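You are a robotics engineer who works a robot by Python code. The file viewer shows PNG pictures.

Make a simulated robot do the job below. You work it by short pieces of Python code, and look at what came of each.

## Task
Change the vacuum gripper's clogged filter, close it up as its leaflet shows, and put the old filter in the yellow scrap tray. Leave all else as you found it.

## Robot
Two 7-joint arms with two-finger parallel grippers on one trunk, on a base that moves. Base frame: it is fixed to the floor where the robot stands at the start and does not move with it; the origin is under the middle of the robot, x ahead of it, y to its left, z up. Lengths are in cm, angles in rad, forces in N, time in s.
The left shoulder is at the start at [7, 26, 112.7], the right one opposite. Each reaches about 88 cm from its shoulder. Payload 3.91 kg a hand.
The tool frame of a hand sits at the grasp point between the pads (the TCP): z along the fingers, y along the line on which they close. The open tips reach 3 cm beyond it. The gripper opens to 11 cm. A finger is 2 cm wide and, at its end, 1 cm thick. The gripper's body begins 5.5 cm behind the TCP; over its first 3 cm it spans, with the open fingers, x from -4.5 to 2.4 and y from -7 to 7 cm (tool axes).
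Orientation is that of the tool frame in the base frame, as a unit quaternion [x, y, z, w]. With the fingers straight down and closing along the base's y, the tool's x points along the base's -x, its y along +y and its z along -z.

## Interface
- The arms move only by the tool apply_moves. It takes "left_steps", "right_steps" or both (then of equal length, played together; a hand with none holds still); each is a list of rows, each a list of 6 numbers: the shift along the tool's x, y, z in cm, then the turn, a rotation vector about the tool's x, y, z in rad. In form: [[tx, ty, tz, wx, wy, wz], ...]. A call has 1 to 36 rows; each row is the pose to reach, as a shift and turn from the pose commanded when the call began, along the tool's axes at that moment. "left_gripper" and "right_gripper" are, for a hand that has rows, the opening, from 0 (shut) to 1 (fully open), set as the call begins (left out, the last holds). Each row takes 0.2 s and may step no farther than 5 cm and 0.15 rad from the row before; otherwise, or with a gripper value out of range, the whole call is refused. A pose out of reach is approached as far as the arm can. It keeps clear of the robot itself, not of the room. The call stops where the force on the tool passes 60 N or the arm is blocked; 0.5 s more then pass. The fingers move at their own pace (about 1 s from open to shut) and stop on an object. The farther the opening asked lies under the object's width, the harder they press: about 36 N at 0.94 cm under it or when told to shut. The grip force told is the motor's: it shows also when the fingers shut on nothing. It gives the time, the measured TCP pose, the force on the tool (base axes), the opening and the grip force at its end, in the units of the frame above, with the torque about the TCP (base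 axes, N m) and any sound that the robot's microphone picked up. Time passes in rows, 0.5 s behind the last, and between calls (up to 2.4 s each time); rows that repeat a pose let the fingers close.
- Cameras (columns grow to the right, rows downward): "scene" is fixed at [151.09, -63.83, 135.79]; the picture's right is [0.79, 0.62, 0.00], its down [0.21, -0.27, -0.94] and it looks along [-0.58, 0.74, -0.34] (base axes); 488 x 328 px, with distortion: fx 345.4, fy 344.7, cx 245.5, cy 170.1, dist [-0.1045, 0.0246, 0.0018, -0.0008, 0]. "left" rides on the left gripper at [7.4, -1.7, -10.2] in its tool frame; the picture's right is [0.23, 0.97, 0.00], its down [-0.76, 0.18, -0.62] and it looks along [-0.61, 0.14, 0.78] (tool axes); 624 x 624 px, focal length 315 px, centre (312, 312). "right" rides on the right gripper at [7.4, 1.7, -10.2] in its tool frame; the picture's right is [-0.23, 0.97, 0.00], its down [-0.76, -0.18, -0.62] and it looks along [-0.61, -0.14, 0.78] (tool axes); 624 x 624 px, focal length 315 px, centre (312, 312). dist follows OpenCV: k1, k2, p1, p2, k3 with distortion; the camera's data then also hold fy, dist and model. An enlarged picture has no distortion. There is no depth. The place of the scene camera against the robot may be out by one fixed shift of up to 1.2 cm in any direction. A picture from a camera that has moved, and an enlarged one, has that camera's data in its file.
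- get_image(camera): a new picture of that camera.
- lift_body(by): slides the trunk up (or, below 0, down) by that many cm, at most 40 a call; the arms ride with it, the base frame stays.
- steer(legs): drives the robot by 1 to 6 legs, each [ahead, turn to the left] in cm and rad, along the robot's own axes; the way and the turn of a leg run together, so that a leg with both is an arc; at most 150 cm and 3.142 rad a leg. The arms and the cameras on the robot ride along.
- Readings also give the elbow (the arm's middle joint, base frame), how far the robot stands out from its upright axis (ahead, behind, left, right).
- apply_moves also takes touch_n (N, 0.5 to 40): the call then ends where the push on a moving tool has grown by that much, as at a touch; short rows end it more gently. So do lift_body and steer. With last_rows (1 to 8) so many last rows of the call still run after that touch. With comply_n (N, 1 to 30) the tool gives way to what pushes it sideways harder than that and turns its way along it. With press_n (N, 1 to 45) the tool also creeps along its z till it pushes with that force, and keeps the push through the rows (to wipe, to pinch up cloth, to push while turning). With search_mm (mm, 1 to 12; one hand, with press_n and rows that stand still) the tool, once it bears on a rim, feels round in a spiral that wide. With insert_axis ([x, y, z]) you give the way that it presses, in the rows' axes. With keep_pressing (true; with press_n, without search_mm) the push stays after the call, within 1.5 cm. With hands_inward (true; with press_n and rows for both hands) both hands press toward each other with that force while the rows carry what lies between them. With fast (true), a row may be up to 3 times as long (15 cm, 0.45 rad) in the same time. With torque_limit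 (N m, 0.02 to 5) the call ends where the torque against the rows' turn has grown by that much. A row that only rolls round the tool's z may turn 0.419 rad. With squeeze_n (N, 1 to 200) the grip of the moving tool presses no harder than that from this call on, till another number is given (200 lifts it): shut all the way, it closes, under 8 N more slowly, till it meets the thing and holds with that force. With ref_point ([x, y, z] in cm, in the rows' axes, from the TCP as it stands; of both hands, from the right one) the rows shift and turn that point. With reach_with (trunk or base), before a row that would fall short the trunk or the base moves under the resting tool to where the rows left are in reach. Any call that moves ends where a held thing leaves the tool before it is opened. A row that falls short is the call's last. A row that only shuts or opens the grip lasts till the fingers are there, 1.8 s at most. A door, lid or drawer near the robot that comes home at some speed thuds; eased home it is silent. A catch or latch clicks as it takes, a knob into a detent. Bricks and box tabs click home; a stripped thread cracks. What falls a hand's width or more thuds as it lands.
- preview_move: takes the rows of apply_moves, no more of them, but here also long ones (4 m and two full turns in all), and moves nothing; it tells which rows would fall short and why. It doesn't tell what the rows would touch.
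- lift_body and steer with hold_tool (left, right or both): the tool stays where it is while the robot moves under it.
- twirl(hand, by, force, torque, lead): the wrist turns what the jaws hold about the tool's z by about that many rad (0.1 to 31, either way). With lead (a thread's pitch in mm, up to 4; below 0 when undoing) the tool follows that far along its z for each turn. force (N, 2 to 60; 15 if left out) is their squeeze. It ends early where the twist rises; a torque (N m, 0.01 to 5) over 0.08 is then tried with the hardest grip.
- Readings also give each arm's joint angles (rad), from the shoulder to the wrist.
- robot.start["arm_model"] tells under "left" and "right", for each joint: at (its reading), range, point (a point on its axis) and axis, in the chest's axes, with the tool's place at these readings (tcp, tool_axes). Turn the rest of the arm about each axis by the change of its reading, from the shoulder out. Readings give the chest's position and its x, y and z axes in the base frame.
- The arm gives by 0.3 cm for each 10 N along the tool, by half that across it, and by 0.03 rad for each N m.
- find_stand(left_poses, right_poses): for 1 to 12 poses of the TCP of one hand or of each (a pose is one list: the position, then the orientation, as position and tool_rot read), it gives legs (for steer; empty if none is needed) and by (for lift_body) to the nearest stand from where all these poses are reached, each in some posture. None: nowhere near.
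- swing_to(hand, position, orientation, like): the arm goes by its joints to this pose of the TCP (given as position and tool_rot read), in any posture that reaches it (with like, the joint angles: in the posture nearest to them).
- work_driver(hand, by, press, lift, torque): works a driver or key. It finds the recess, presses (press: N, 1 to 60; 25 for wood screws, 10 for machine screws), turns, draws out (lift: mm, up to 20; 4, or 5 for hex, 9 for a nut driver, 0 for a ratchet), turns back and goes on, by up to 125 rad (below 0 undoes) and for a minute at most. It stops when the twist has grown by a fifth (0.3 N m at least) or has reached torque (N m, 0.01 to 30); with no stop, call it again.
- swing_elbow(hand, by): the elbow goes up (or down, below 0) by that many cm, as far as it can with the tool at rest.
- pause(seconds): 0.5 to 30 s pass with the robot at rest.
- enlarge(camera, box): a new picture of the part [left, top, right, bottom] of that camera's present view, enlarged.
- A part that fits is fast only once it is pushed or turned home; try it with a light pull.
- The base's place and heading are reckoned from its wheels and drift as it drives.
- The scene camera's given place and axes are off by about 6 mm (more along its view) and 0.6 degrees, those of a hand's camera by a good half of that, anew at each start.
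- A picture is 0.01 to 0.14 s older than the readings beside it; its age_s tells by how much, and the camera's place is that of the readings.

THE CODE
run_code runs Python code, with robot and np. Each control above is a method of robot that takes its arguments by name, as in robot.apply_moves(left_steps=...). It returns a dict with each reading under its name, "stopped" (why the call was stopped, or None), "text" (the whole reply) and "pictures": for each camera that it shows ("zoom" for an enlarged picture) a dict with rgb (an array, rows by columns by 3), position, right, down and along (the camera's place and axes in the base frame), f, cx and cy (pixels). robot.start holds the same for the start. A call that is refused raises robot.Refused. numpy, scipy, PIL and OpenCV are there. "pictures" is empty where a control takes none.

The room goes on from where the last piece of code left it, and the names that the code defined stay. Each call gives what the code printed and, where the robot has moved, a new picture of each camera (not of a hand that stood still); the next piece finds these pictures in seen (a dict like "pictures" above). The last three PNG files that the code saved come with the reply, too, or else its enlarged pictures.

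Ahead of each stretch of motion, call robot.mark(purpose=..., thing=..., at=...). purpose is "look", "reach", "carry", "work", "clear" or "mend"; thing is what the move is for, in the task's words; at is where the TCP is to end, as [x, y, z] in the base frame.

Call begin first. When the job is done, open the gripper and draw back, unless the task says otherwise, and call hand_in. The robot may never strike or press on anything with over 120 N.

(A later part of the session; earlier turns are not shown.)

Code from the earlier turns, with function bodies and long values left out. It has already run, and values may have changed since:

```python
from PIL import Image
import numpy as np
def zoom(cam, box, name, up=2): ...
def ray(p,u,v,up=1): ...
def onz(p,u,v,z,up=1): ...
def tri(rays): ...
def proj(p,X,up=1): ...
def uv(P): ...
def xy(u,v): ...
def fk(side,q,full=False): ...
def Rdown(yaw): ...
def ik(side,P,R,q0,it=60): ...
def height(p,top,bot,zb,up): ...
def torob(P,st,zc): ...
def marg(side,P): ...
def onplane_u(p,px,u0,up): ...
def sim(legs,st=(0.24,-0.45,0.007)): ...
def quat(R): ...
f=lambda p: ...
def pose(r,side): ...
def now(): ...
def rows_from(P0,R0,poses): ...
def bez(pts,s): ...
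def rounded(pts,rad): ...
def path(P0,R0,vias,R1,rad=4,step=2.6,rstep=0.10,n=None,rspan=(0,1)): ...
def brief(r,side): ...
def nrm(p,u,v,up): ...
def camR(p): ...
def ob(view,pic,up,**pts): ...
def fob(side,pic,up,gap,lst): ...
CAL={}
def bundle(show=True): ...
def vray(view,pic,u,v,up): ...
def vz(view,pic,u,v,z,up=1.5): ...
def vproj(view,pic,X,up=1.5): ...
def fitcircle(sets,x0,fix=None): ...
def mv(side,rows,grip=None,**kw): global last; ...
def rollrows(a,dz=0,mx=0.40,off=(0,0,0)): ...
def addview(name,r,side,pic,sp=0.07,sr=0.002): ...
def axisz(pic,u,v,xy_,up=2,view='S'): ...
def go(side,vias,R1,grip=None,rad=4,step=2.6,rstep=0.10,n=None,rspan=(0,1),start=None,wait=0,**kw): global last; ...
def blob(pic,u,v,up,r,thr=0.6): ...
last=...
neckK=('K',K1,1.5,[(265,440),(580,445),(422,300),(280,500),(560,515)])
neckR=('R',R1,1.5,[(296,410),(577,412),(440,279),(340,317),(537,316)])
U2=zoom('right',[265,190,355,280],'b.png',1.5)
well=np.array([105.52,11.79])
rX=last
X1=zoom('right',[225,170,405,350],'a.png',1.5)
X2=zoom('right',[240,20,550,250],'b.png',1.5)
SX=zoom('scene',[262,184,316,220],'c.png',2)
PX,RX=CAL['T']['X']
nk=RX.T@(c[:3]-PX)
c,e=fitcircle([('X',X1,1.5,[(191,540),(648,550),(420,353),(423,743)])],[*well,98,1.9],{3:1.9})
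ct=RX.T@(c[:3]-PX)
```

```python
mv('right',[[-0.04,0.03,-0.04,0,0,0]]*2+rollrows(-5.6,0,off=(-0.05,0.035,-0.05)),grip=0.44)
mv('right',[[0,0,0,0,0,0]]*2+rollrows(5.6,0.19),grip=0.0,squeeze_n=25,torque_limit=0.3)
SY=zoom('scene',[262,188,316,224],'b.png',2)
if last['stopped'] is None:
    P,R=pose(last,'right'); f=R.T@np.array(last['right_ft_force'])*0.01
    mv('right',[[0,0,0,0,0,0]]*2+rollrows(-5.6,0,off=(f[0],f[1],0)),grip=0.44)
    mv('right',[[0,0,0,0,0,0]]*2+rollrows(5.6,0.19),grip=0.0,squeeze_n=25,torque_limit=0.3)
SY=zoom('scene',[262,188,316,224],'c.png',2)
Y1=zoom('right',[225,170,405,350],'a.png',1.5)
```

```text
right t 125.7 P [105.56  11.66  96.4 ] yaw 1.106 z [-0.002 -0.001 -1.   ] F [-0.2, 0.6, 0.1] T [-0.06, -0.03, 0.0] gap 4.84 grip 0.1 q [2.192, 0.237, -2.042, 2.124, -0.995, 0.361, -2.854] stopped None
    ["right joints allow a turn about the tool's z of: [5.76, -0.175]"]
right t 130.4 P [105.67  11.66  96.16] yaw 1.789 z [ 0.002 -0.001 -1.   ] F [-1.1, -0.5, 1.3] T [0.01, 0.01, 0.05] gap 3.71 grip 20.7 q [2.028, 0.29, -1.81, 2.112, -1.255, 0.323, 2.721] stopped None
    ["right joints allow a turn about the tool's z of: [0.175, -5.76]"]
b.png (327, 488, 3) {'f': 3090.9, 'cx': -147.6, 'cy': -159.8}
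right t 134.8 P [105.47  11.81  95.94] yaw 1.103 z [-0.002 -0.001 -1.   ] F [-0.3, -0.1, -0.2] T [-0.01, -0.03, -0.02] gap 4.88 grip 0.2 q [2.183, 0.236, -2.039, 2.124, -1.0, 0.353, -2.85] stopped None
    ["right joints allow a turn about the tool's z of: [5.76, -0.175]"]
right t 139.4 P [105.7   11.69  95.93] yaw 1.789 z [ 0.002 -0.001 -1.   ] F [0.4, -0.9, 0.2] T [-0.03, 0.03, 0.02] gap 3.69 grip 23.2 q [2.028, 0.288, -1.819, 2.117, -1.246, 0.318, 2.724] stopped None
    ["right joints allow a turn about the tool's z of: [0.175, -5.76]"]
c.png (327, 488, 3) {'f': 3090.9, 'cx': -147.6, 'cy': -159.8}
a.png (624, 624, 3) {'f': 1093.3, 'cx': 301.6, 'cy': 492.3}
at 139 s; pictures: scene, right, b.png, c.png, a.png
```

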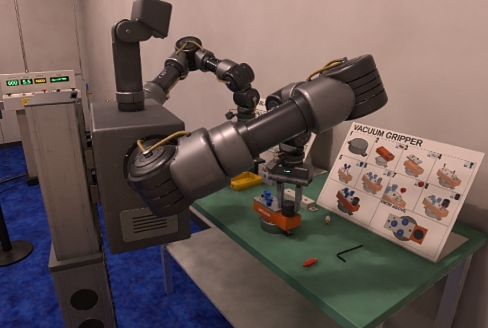

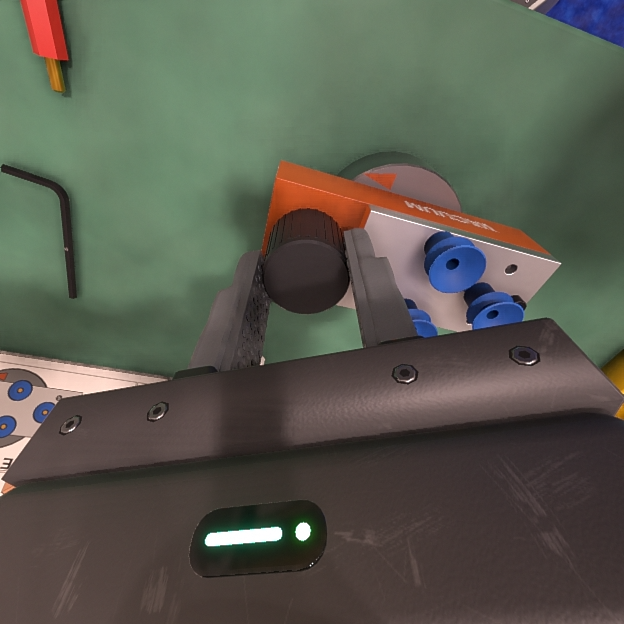

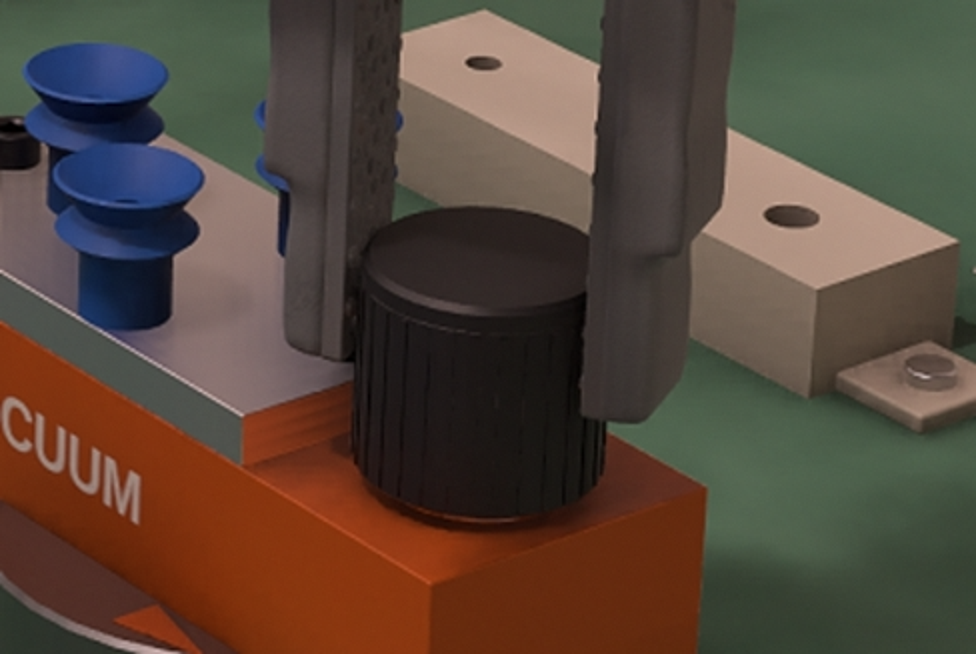

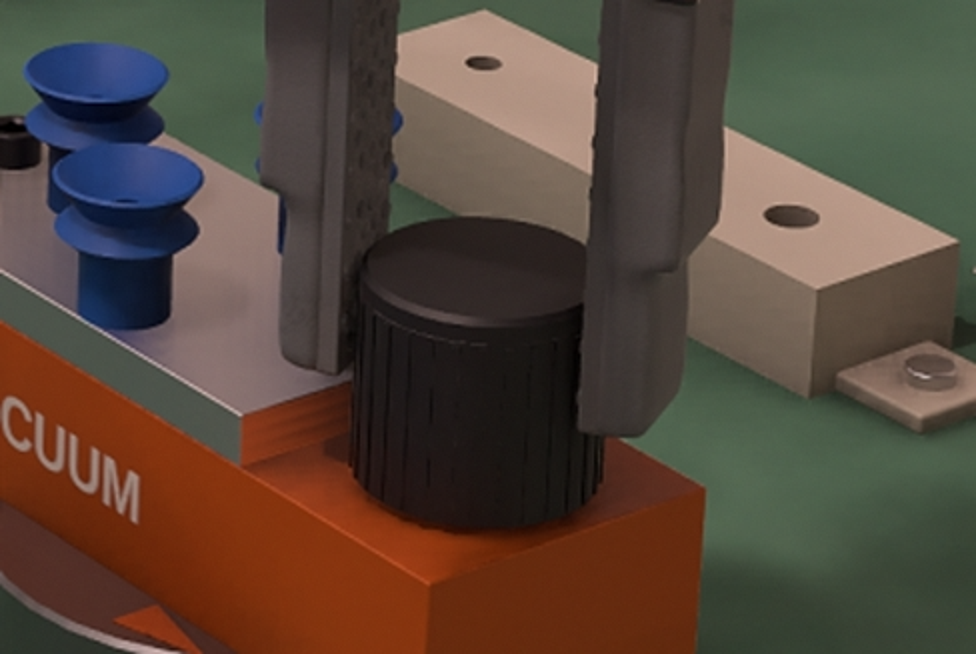

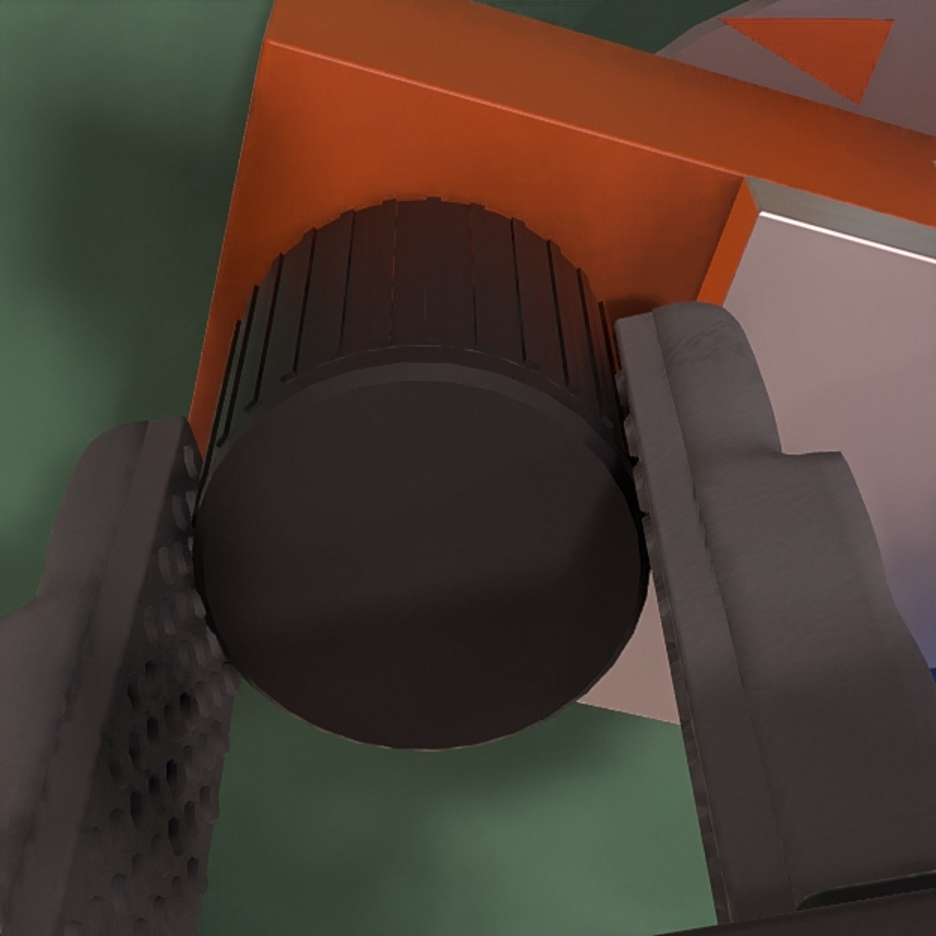

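```python
mv('right',[[0,0,0,0,0,0]]*2+rollrows(-3.6,0),grip=0.44); rZ0=last
A=[0.08,0.25,0.5,0.75,1.0,1.2,1.35]+list(np.arange(1.45,3.0,0.07))
mv('right',[[0,0,0,0,0,0]]*2+[[0,0,0.033*a,0,0,a] for a in A],grip=0.0,squeeze_n=22,torque_limit=0.4); rZ=last
print('turned',rZ['right_joint angles'][6]-rZ0['right_joint angles'][6])
SZ=zoom('scene',[262,188,316,224],'c.png',2)
Z1=zoom('right',[225,170,405,350],'a.png',1.5)
```

```text
right t 142.7 P [105.74  11.81  95.96] yaw -0.896 z [ 0.002 -0.001 -1.   ] F [1.1, 0.5, -0.3] T [0.01, -0.01, -0.03] gap 4.82 grip 0.0 q [2.121, 0.262, -1.955, 2.122, -1.1, 0.333, -0.864] stopped None
    ["right joints allow a turn about the tool's z of: [3.84, -2.094]"]
right t 149.7 P [105.59  11.75  95.91] yaw 3.056 z [ 0. -0. -1.] F [-0.1, 0.1, 0.7] T [0.03, 0.02, -0.11] gap 3.7 grip 21.1 q [2.051, 0.281, -1.857, 2.115, -1.206, 0.319, 1.456] stopped stopped in row 24 (right hand): the torque grew by the amount asked; the commanded pose is now the measured one
    ["right joints allow a turn about the tool's z of: [1.571, -4.363]", 'stopped in row 24 (right hand): the torque grew by the amount asked; the commanded pose is now the measured one']
turned 2.32
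c.png (327, 488, 3) {'f': 3090.9, 'cx': -147.6, 'cy': -159.8}
a.png (624, 624, 3) {'f': 1093.3, 'cx': 301.6, 'cy': 492.3}
at 150 s; pictures: scene, right, c.png, a.png
```

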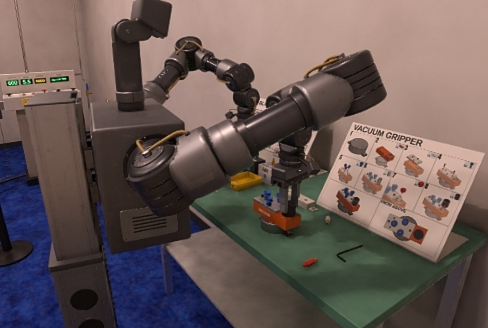

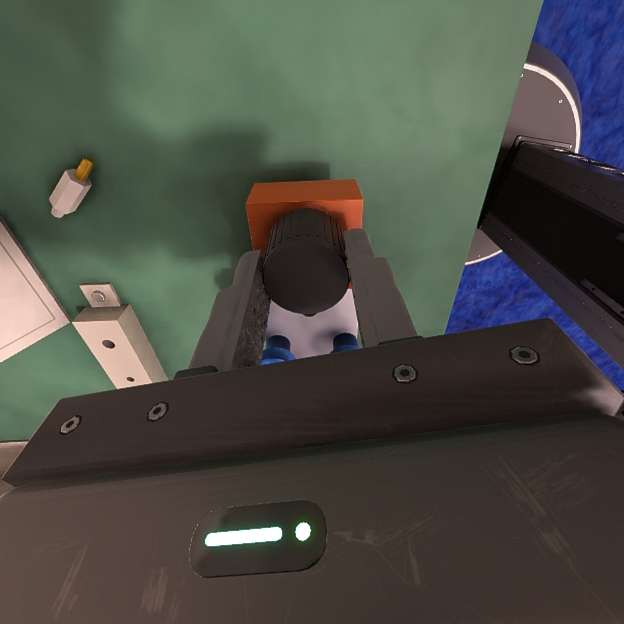

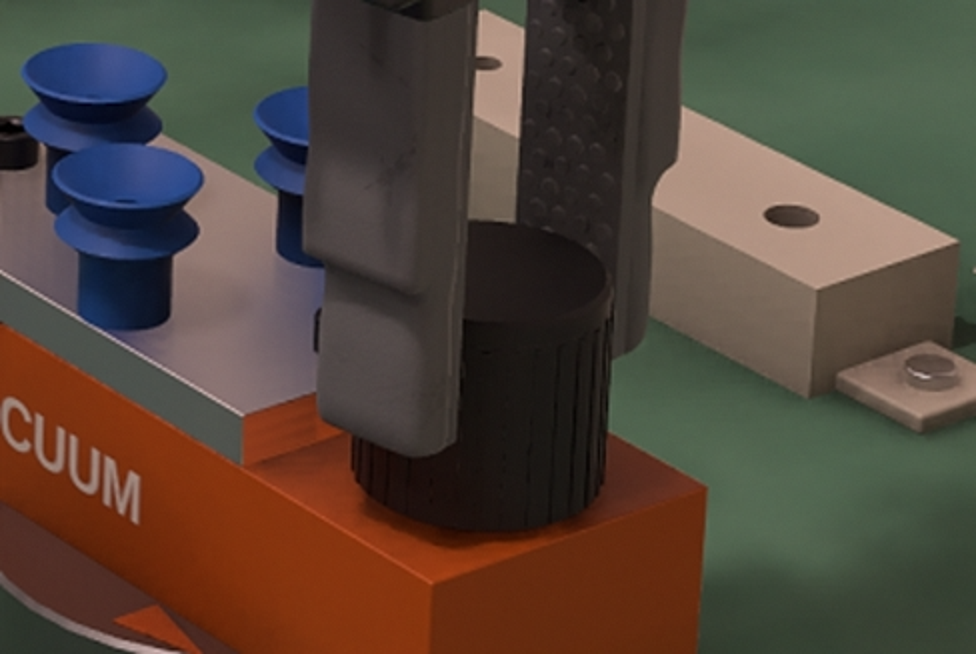

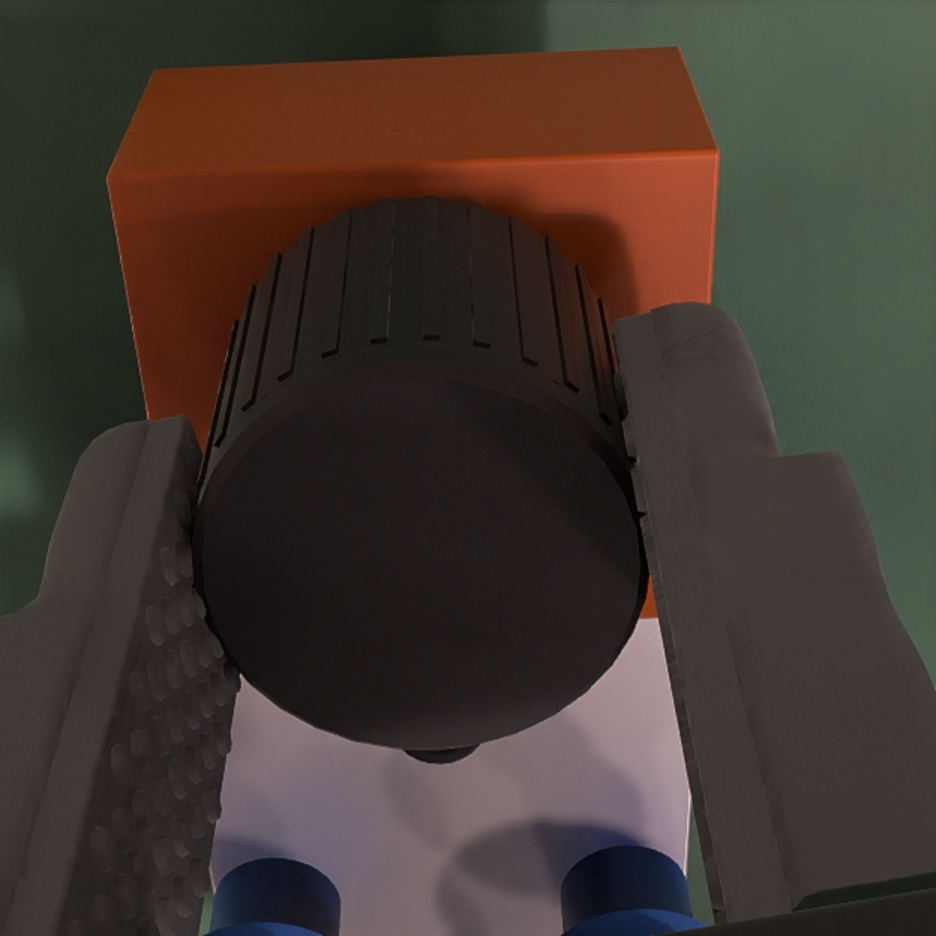

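```python
LT=robot.get_image(camera='left')['pictures']['left']; addview('LT',rZ,'left',LT)
ob('LT',LT,1,ltip=(463,337),lport=(384,271)); bundle(False); PLt,RLt=CAL['T']['LT']; print(PLt,RLt[:,2])
for k,(u,v,z) in {'tube end':(267,211,85.2),'tube in':(275,140,85.2),'c1':(208,126,87.9),'c2':(395,160,87.9),'c3':(210,254,87.9)}.items():
    print(k,RLt.T@(vz('LT',LT,u,v,z,1)-PLt))
print('cone',RLt.T@(CAL['pts']['ltip']-PLt))
from PIL import ImageDraw
LT1=zoom('left',[190,90,430,330],'a.png',1.5); im_=Image.open('a.png'); dr=ImageDraw.Draw(im_)
th=np.linspace(0,2*np.pi,40); dr.line([tuple(p) for p in vproj('LT',LT1,np.c_[PLt[0]+1.1*np.cos(th),PLt[1]+1.1*np.sin(th),85.15+0*th])],fill=(0,0,255),width=2); im_.save('a.png')
```

```text
rms 0.47 mountR [-0.297  0.131  0.018] [0.048 0.325 0.272] mountL [ 0.547 -0.109 -0.267] [ 0.166  0.017 -0.128] finger [-0.036  0.065  0.006]
[72.817 32.625 99.087] [-0.004 -0.004 -1.   ]
tube end [-1.859 -3.13  13.899]
tube in [ 3.218 -3.311 13.912]
c1 [ 3.558 -7.172 11.233]
c2 [ 4.375  4.444 11.175]
c3 [-5.119 -6.757 11.21 ]
cone [-3.301 10.875  4.451]
a.png (624, 624, 3) {'f': 820.0, 'cx': 317.2, 'cy': 577.2}
at 150 s; pictures: a.png
```

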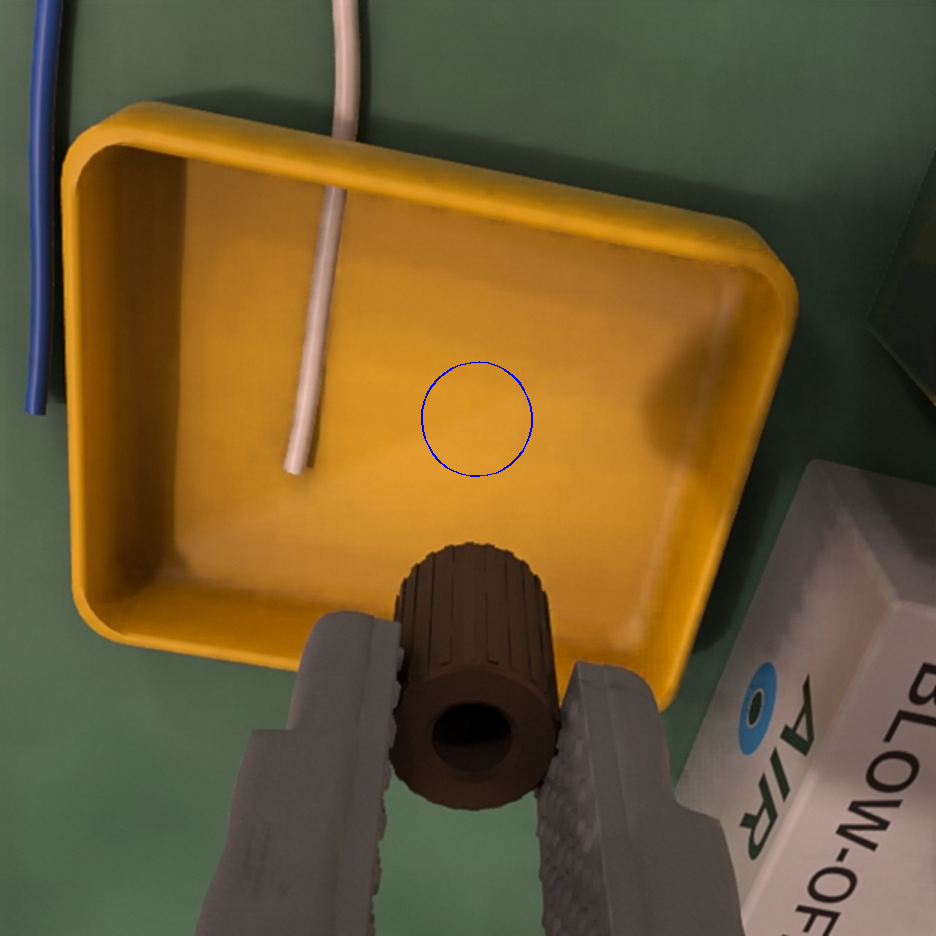

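```python
Pr,Rr=pose(last,'right')
pr_=[(Pr,Rr)]*2+path(Pr,Rr,[[*Pr[:2],103],[108.5,9.0,109]],Rr,rad=3,n=8)
pl_=path(PLt,RLt,[[PLt[0]+0.1,PLt[1]-0.2,91.3]],RLt,n=10)
robot.mark(purpose='carry',thing="old filter (to the yellow scrap tray)",at=[72.9,32.4,90.7])
last=robot.apply_moves(left_steps=rows_from(PLt,RLt,pl_),right_steps=rows_from(Pr,Rr,pr_),right_gripper=0.7); brief(last,'left'); brief(last,'right')
mv('left',[[0,0,d,0,0,0] for d in (0.2,0.4,0.55,0.7,0.85,1.0,1.15)],touch_n=2.5)
SA=zoom('scene',[220,160,274,196],'a.png',2)
SB=zoom('scene',[245,188,320,238],'b.png',2)
```

```text
left t 152.1 P [72.86 32.61 91.18] yaw -0.273 z [-0.003 -0.006 -1.   ] F [0.9, -0.2, -0.1] T [-0.03, 0.01, -0.02] gap 2.05 grip 13.1 q [2.093, 0.642, -2.197, 2.07, -1.121, 0.229, 1.531] stopped None
    ["left joints allow a turn about the tool's z of: [4.538, -1.396]", "right joints allow a turn about the tool's z of: [1.571, -4.363]"]
right t 152.1 P [108.7    9.11 108.99] yaw 3.066 z [ 0.     0.002 -1.   ] F [-0.2, 0.5, -1.3] T [-0.01, -0.01, 0.0] gap 7.69 grip 0.0 q [2.389, 0.394, -1.864, 2.091, -1.213, 0.67, 1.328] stopped None
    ["left joints allow a turn about the tool's z of: [4.538, -1.396]", "right joints allow a turn about the tool's z of: [1.571, -4.363]"]
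left t 153.3 P [72.79 32.48 90.93] yaw -0.273 z [-0.003 -0.006 -1.   ] F [0.1, 0.7, -0.1] T [-0.01, 0.01, 0.01] gap 2.05 grip 13.2 q [2.084, 0.642, -2.199, 2.068, -1.119, 0.222, 1.529] stopped stopped in row 4 (left hand): the force on the tool changed by as much as was asked; the commanded pose now lies on the row's line, as far along as the tool got
    ["left joints allow a turn about the tool's z of: [4.538, -1.396]", "stopped in row 4 (left hand): the force on the tool changed by as much as was asked; the commanded pose now lies on the row's line, as far along as the tool got"]
a.png (327, 488, 3) {'f': 3116.7, 'cx': 230.4, 'cy': 92.1}
b.png (327, 488, 3) {'f': 2225.7, 'cx': 3.4, 'cy': -115.1}
at 153 s; pictures: scene, right, left, a.png, b.png
```

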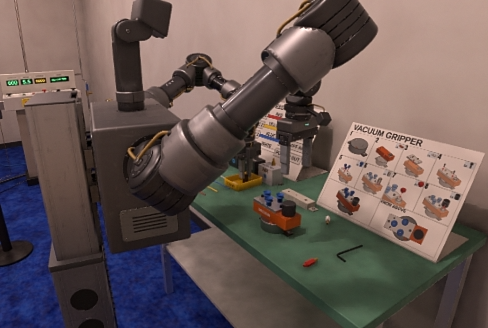

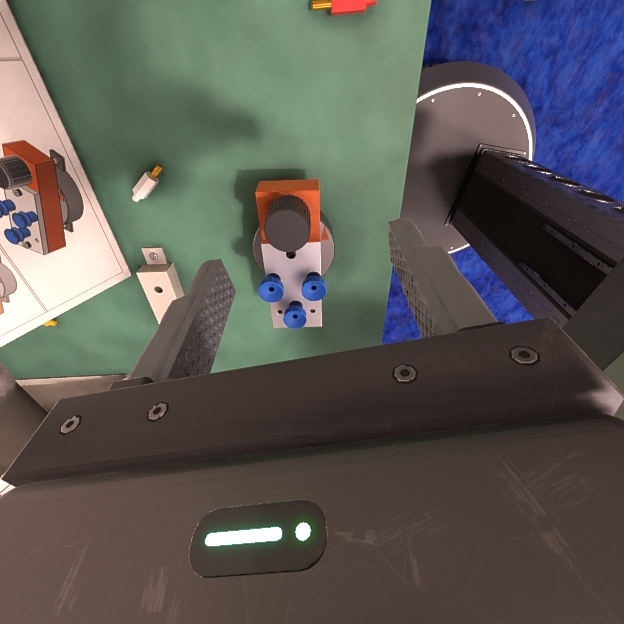

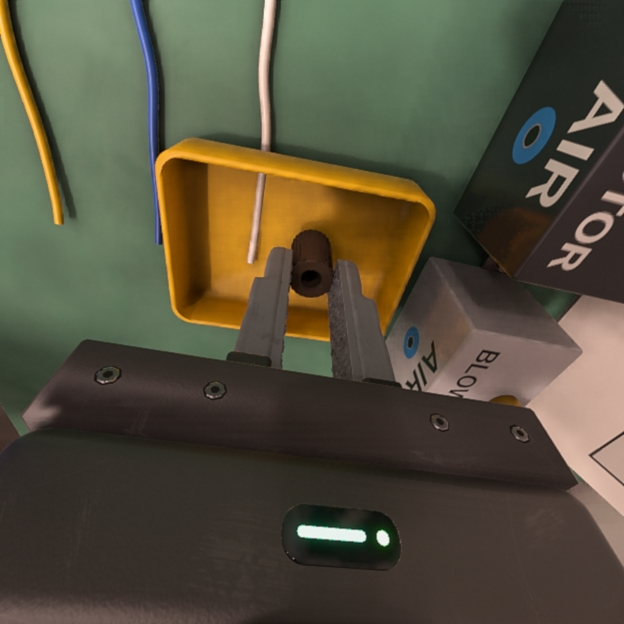

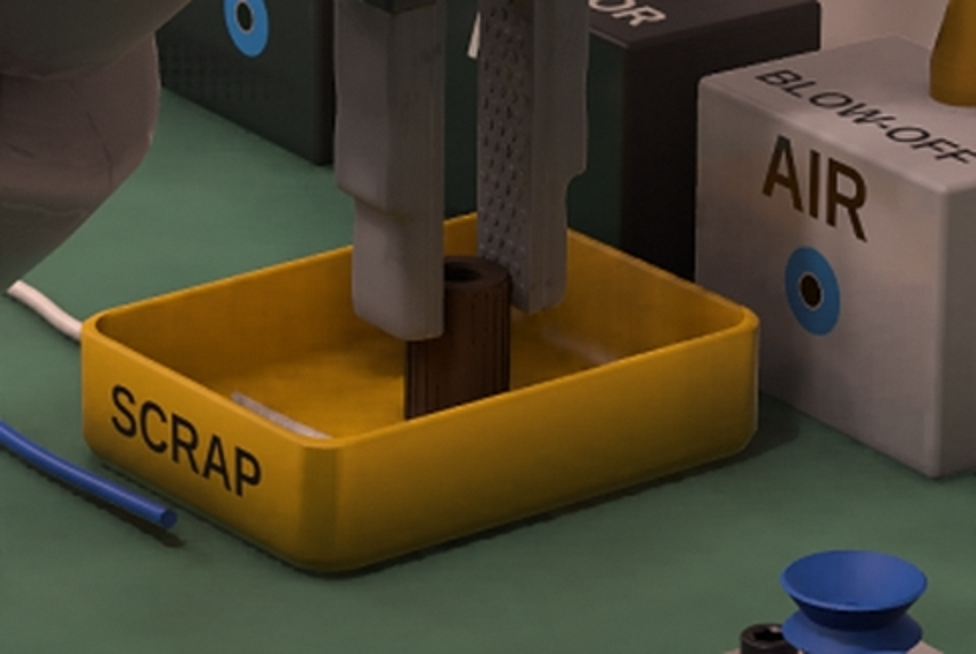

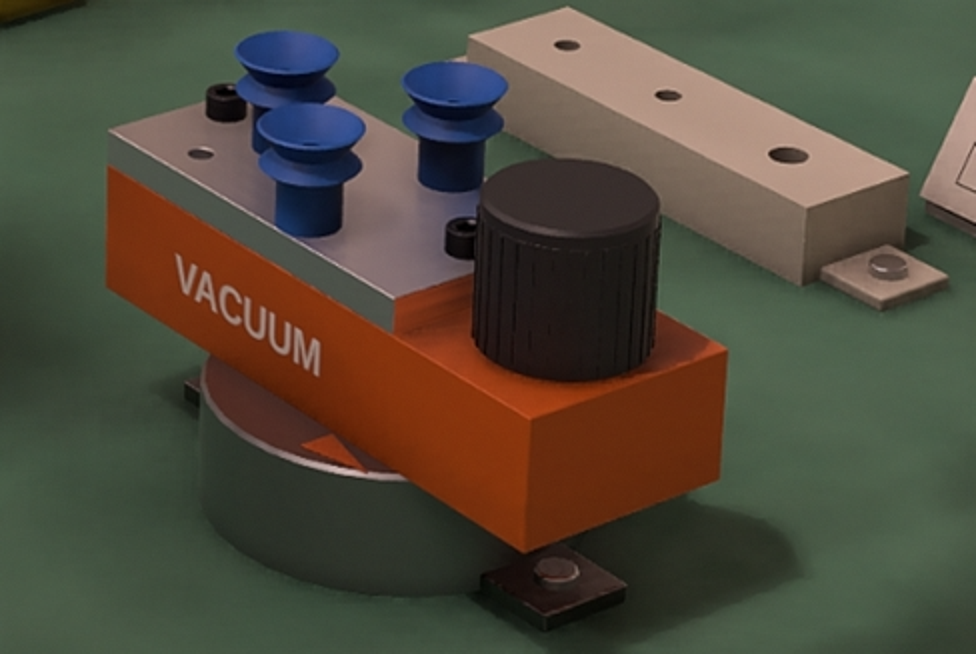

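```python
Pl,Rl=pose(last,'left')
robot.mark(purpose='clear',thing="old filter in the yellow scrap tray",at=[float(Pl[0]),float(Pl[1])-1,107.0])
go('left',[[*Pl[:2],98],[Pl[0],Pl[1]-1,107]],Rl,grip=0.4,rad=3,step=2.2,wait=3)
SA=zoom('scene',[215,150,290,200],'a.png',2)
fin=robot.get_image(camera='scene')['pictures']['scene']
Image.fromarray(fin['rgb']).resize((1464,984),Image.BICUBIC).save('b.png')
ZF=zoom('right',[210,165,385,340],'c.png',1.5)
```

```text
left t 156.6 P [ 72.9   31.43 106.96] yaw -0.273 z [-0.003 -0.006 -1.   ] F [-0.2, 0.4, -0.2] T [0.02, 0.01, 0.02] gap 4.44 grip 0.0 q [2.433, 0.613, -2.136, 2.009, -1.269, 0.613, 1.471] stopped None
    ["left joints allow a turn about the tool's z of: [4.538, -1.396]"]
a.png (327, 488, 3) {'f': 2241.8, 'cx': 198.1, 'cy': 131.9}
c.png (624, 624, 3) {'f': 1124.5, 'cx': 363.7, 'cy': 524.2}
at 157 s; pictures: scene, left, a.png, b.png, c.png
```

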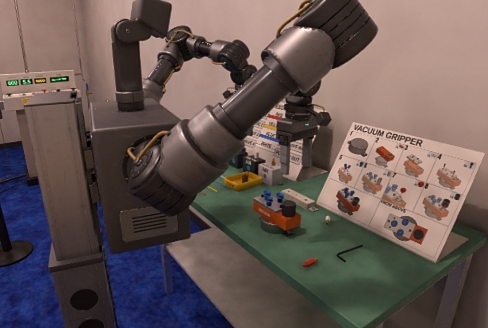

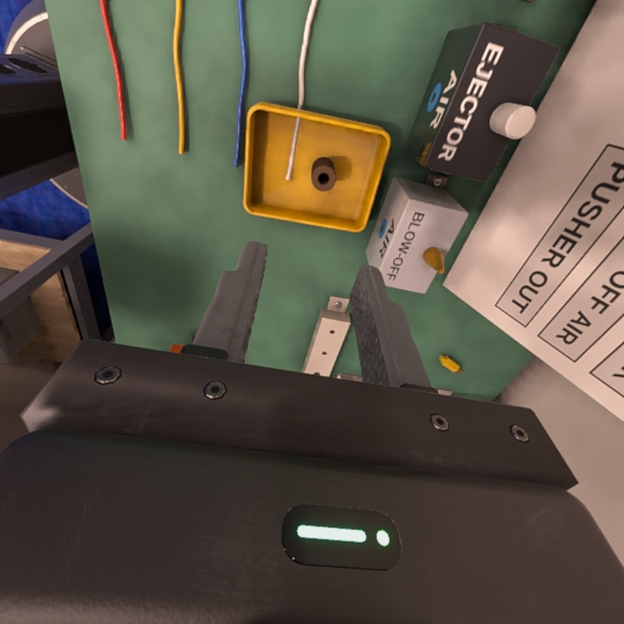

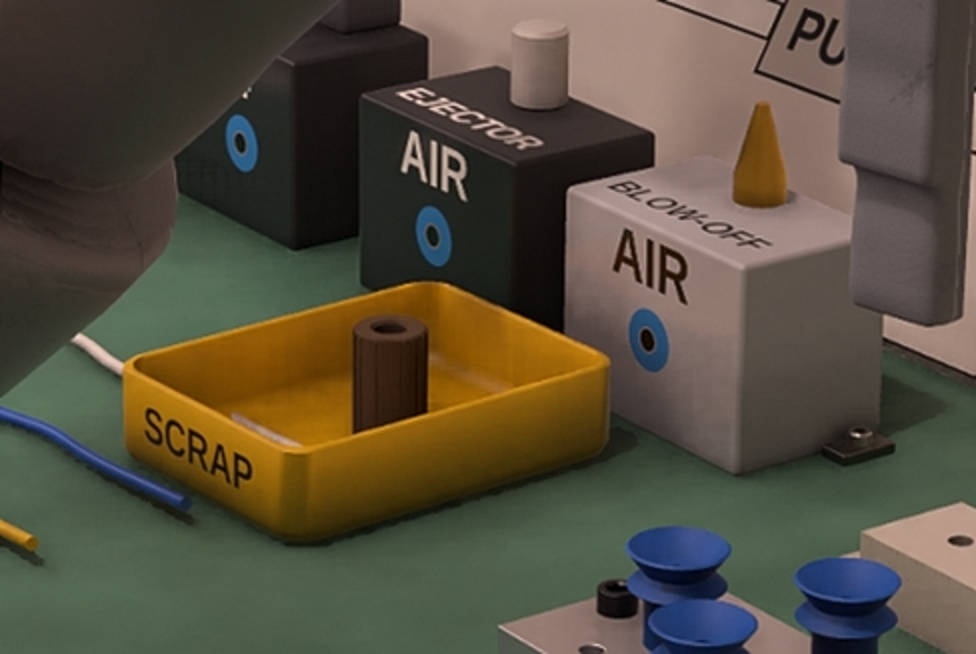

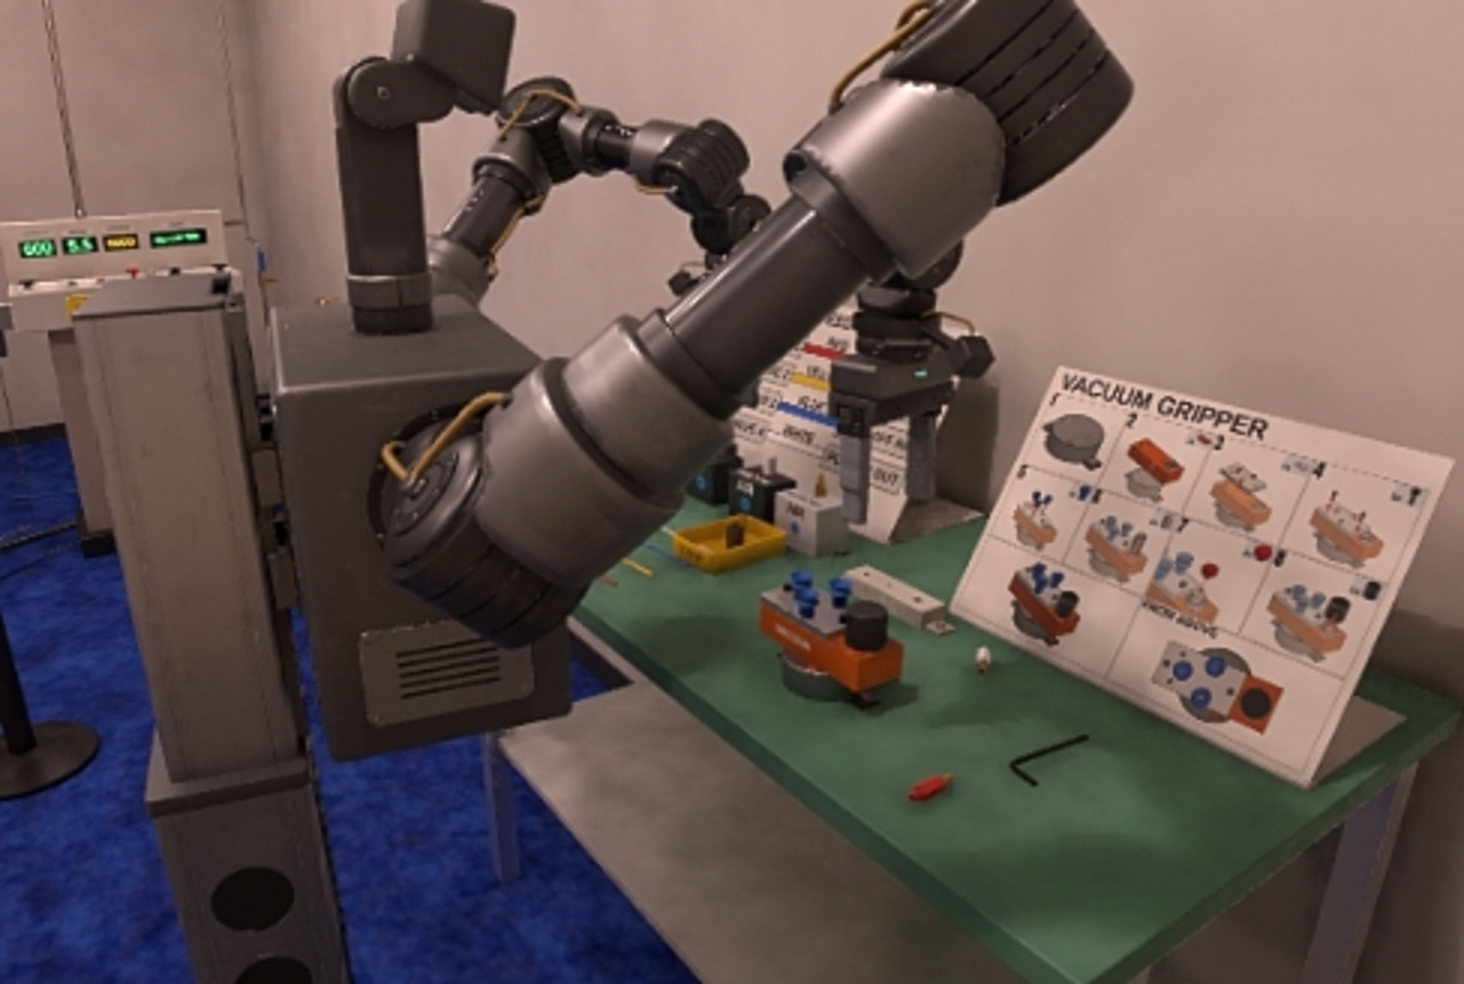

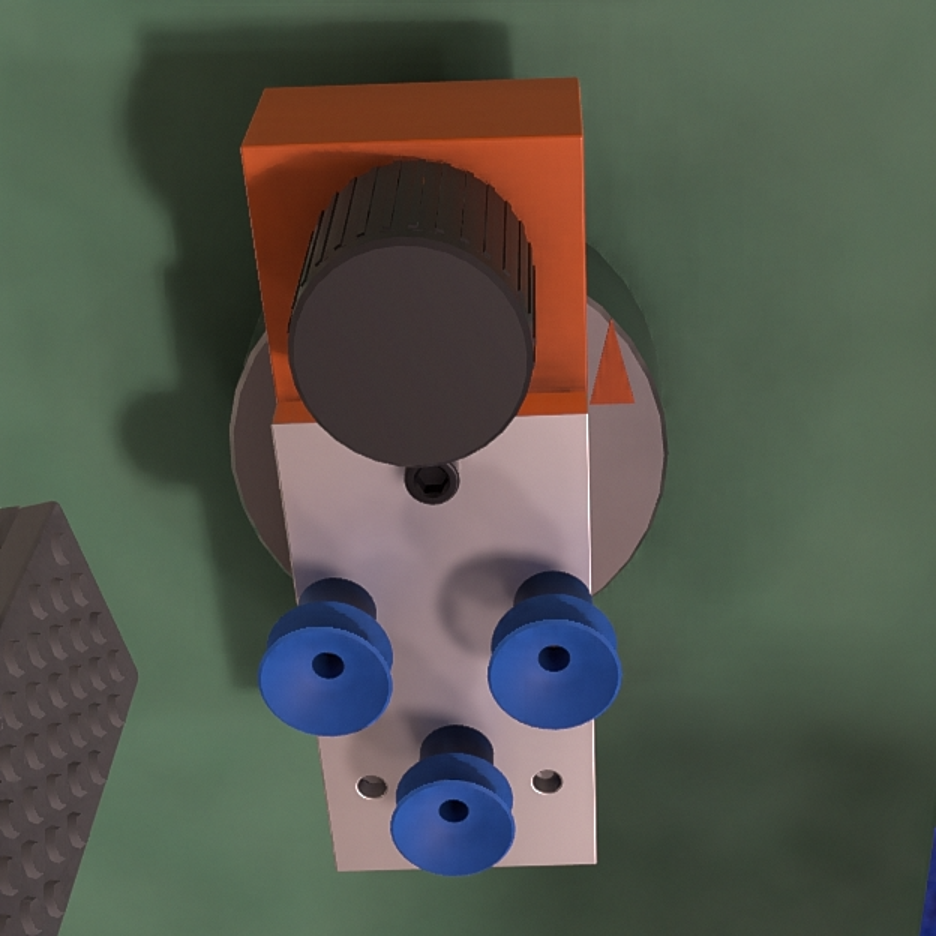

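Request:
hand_in()

```text
Handed in.
```

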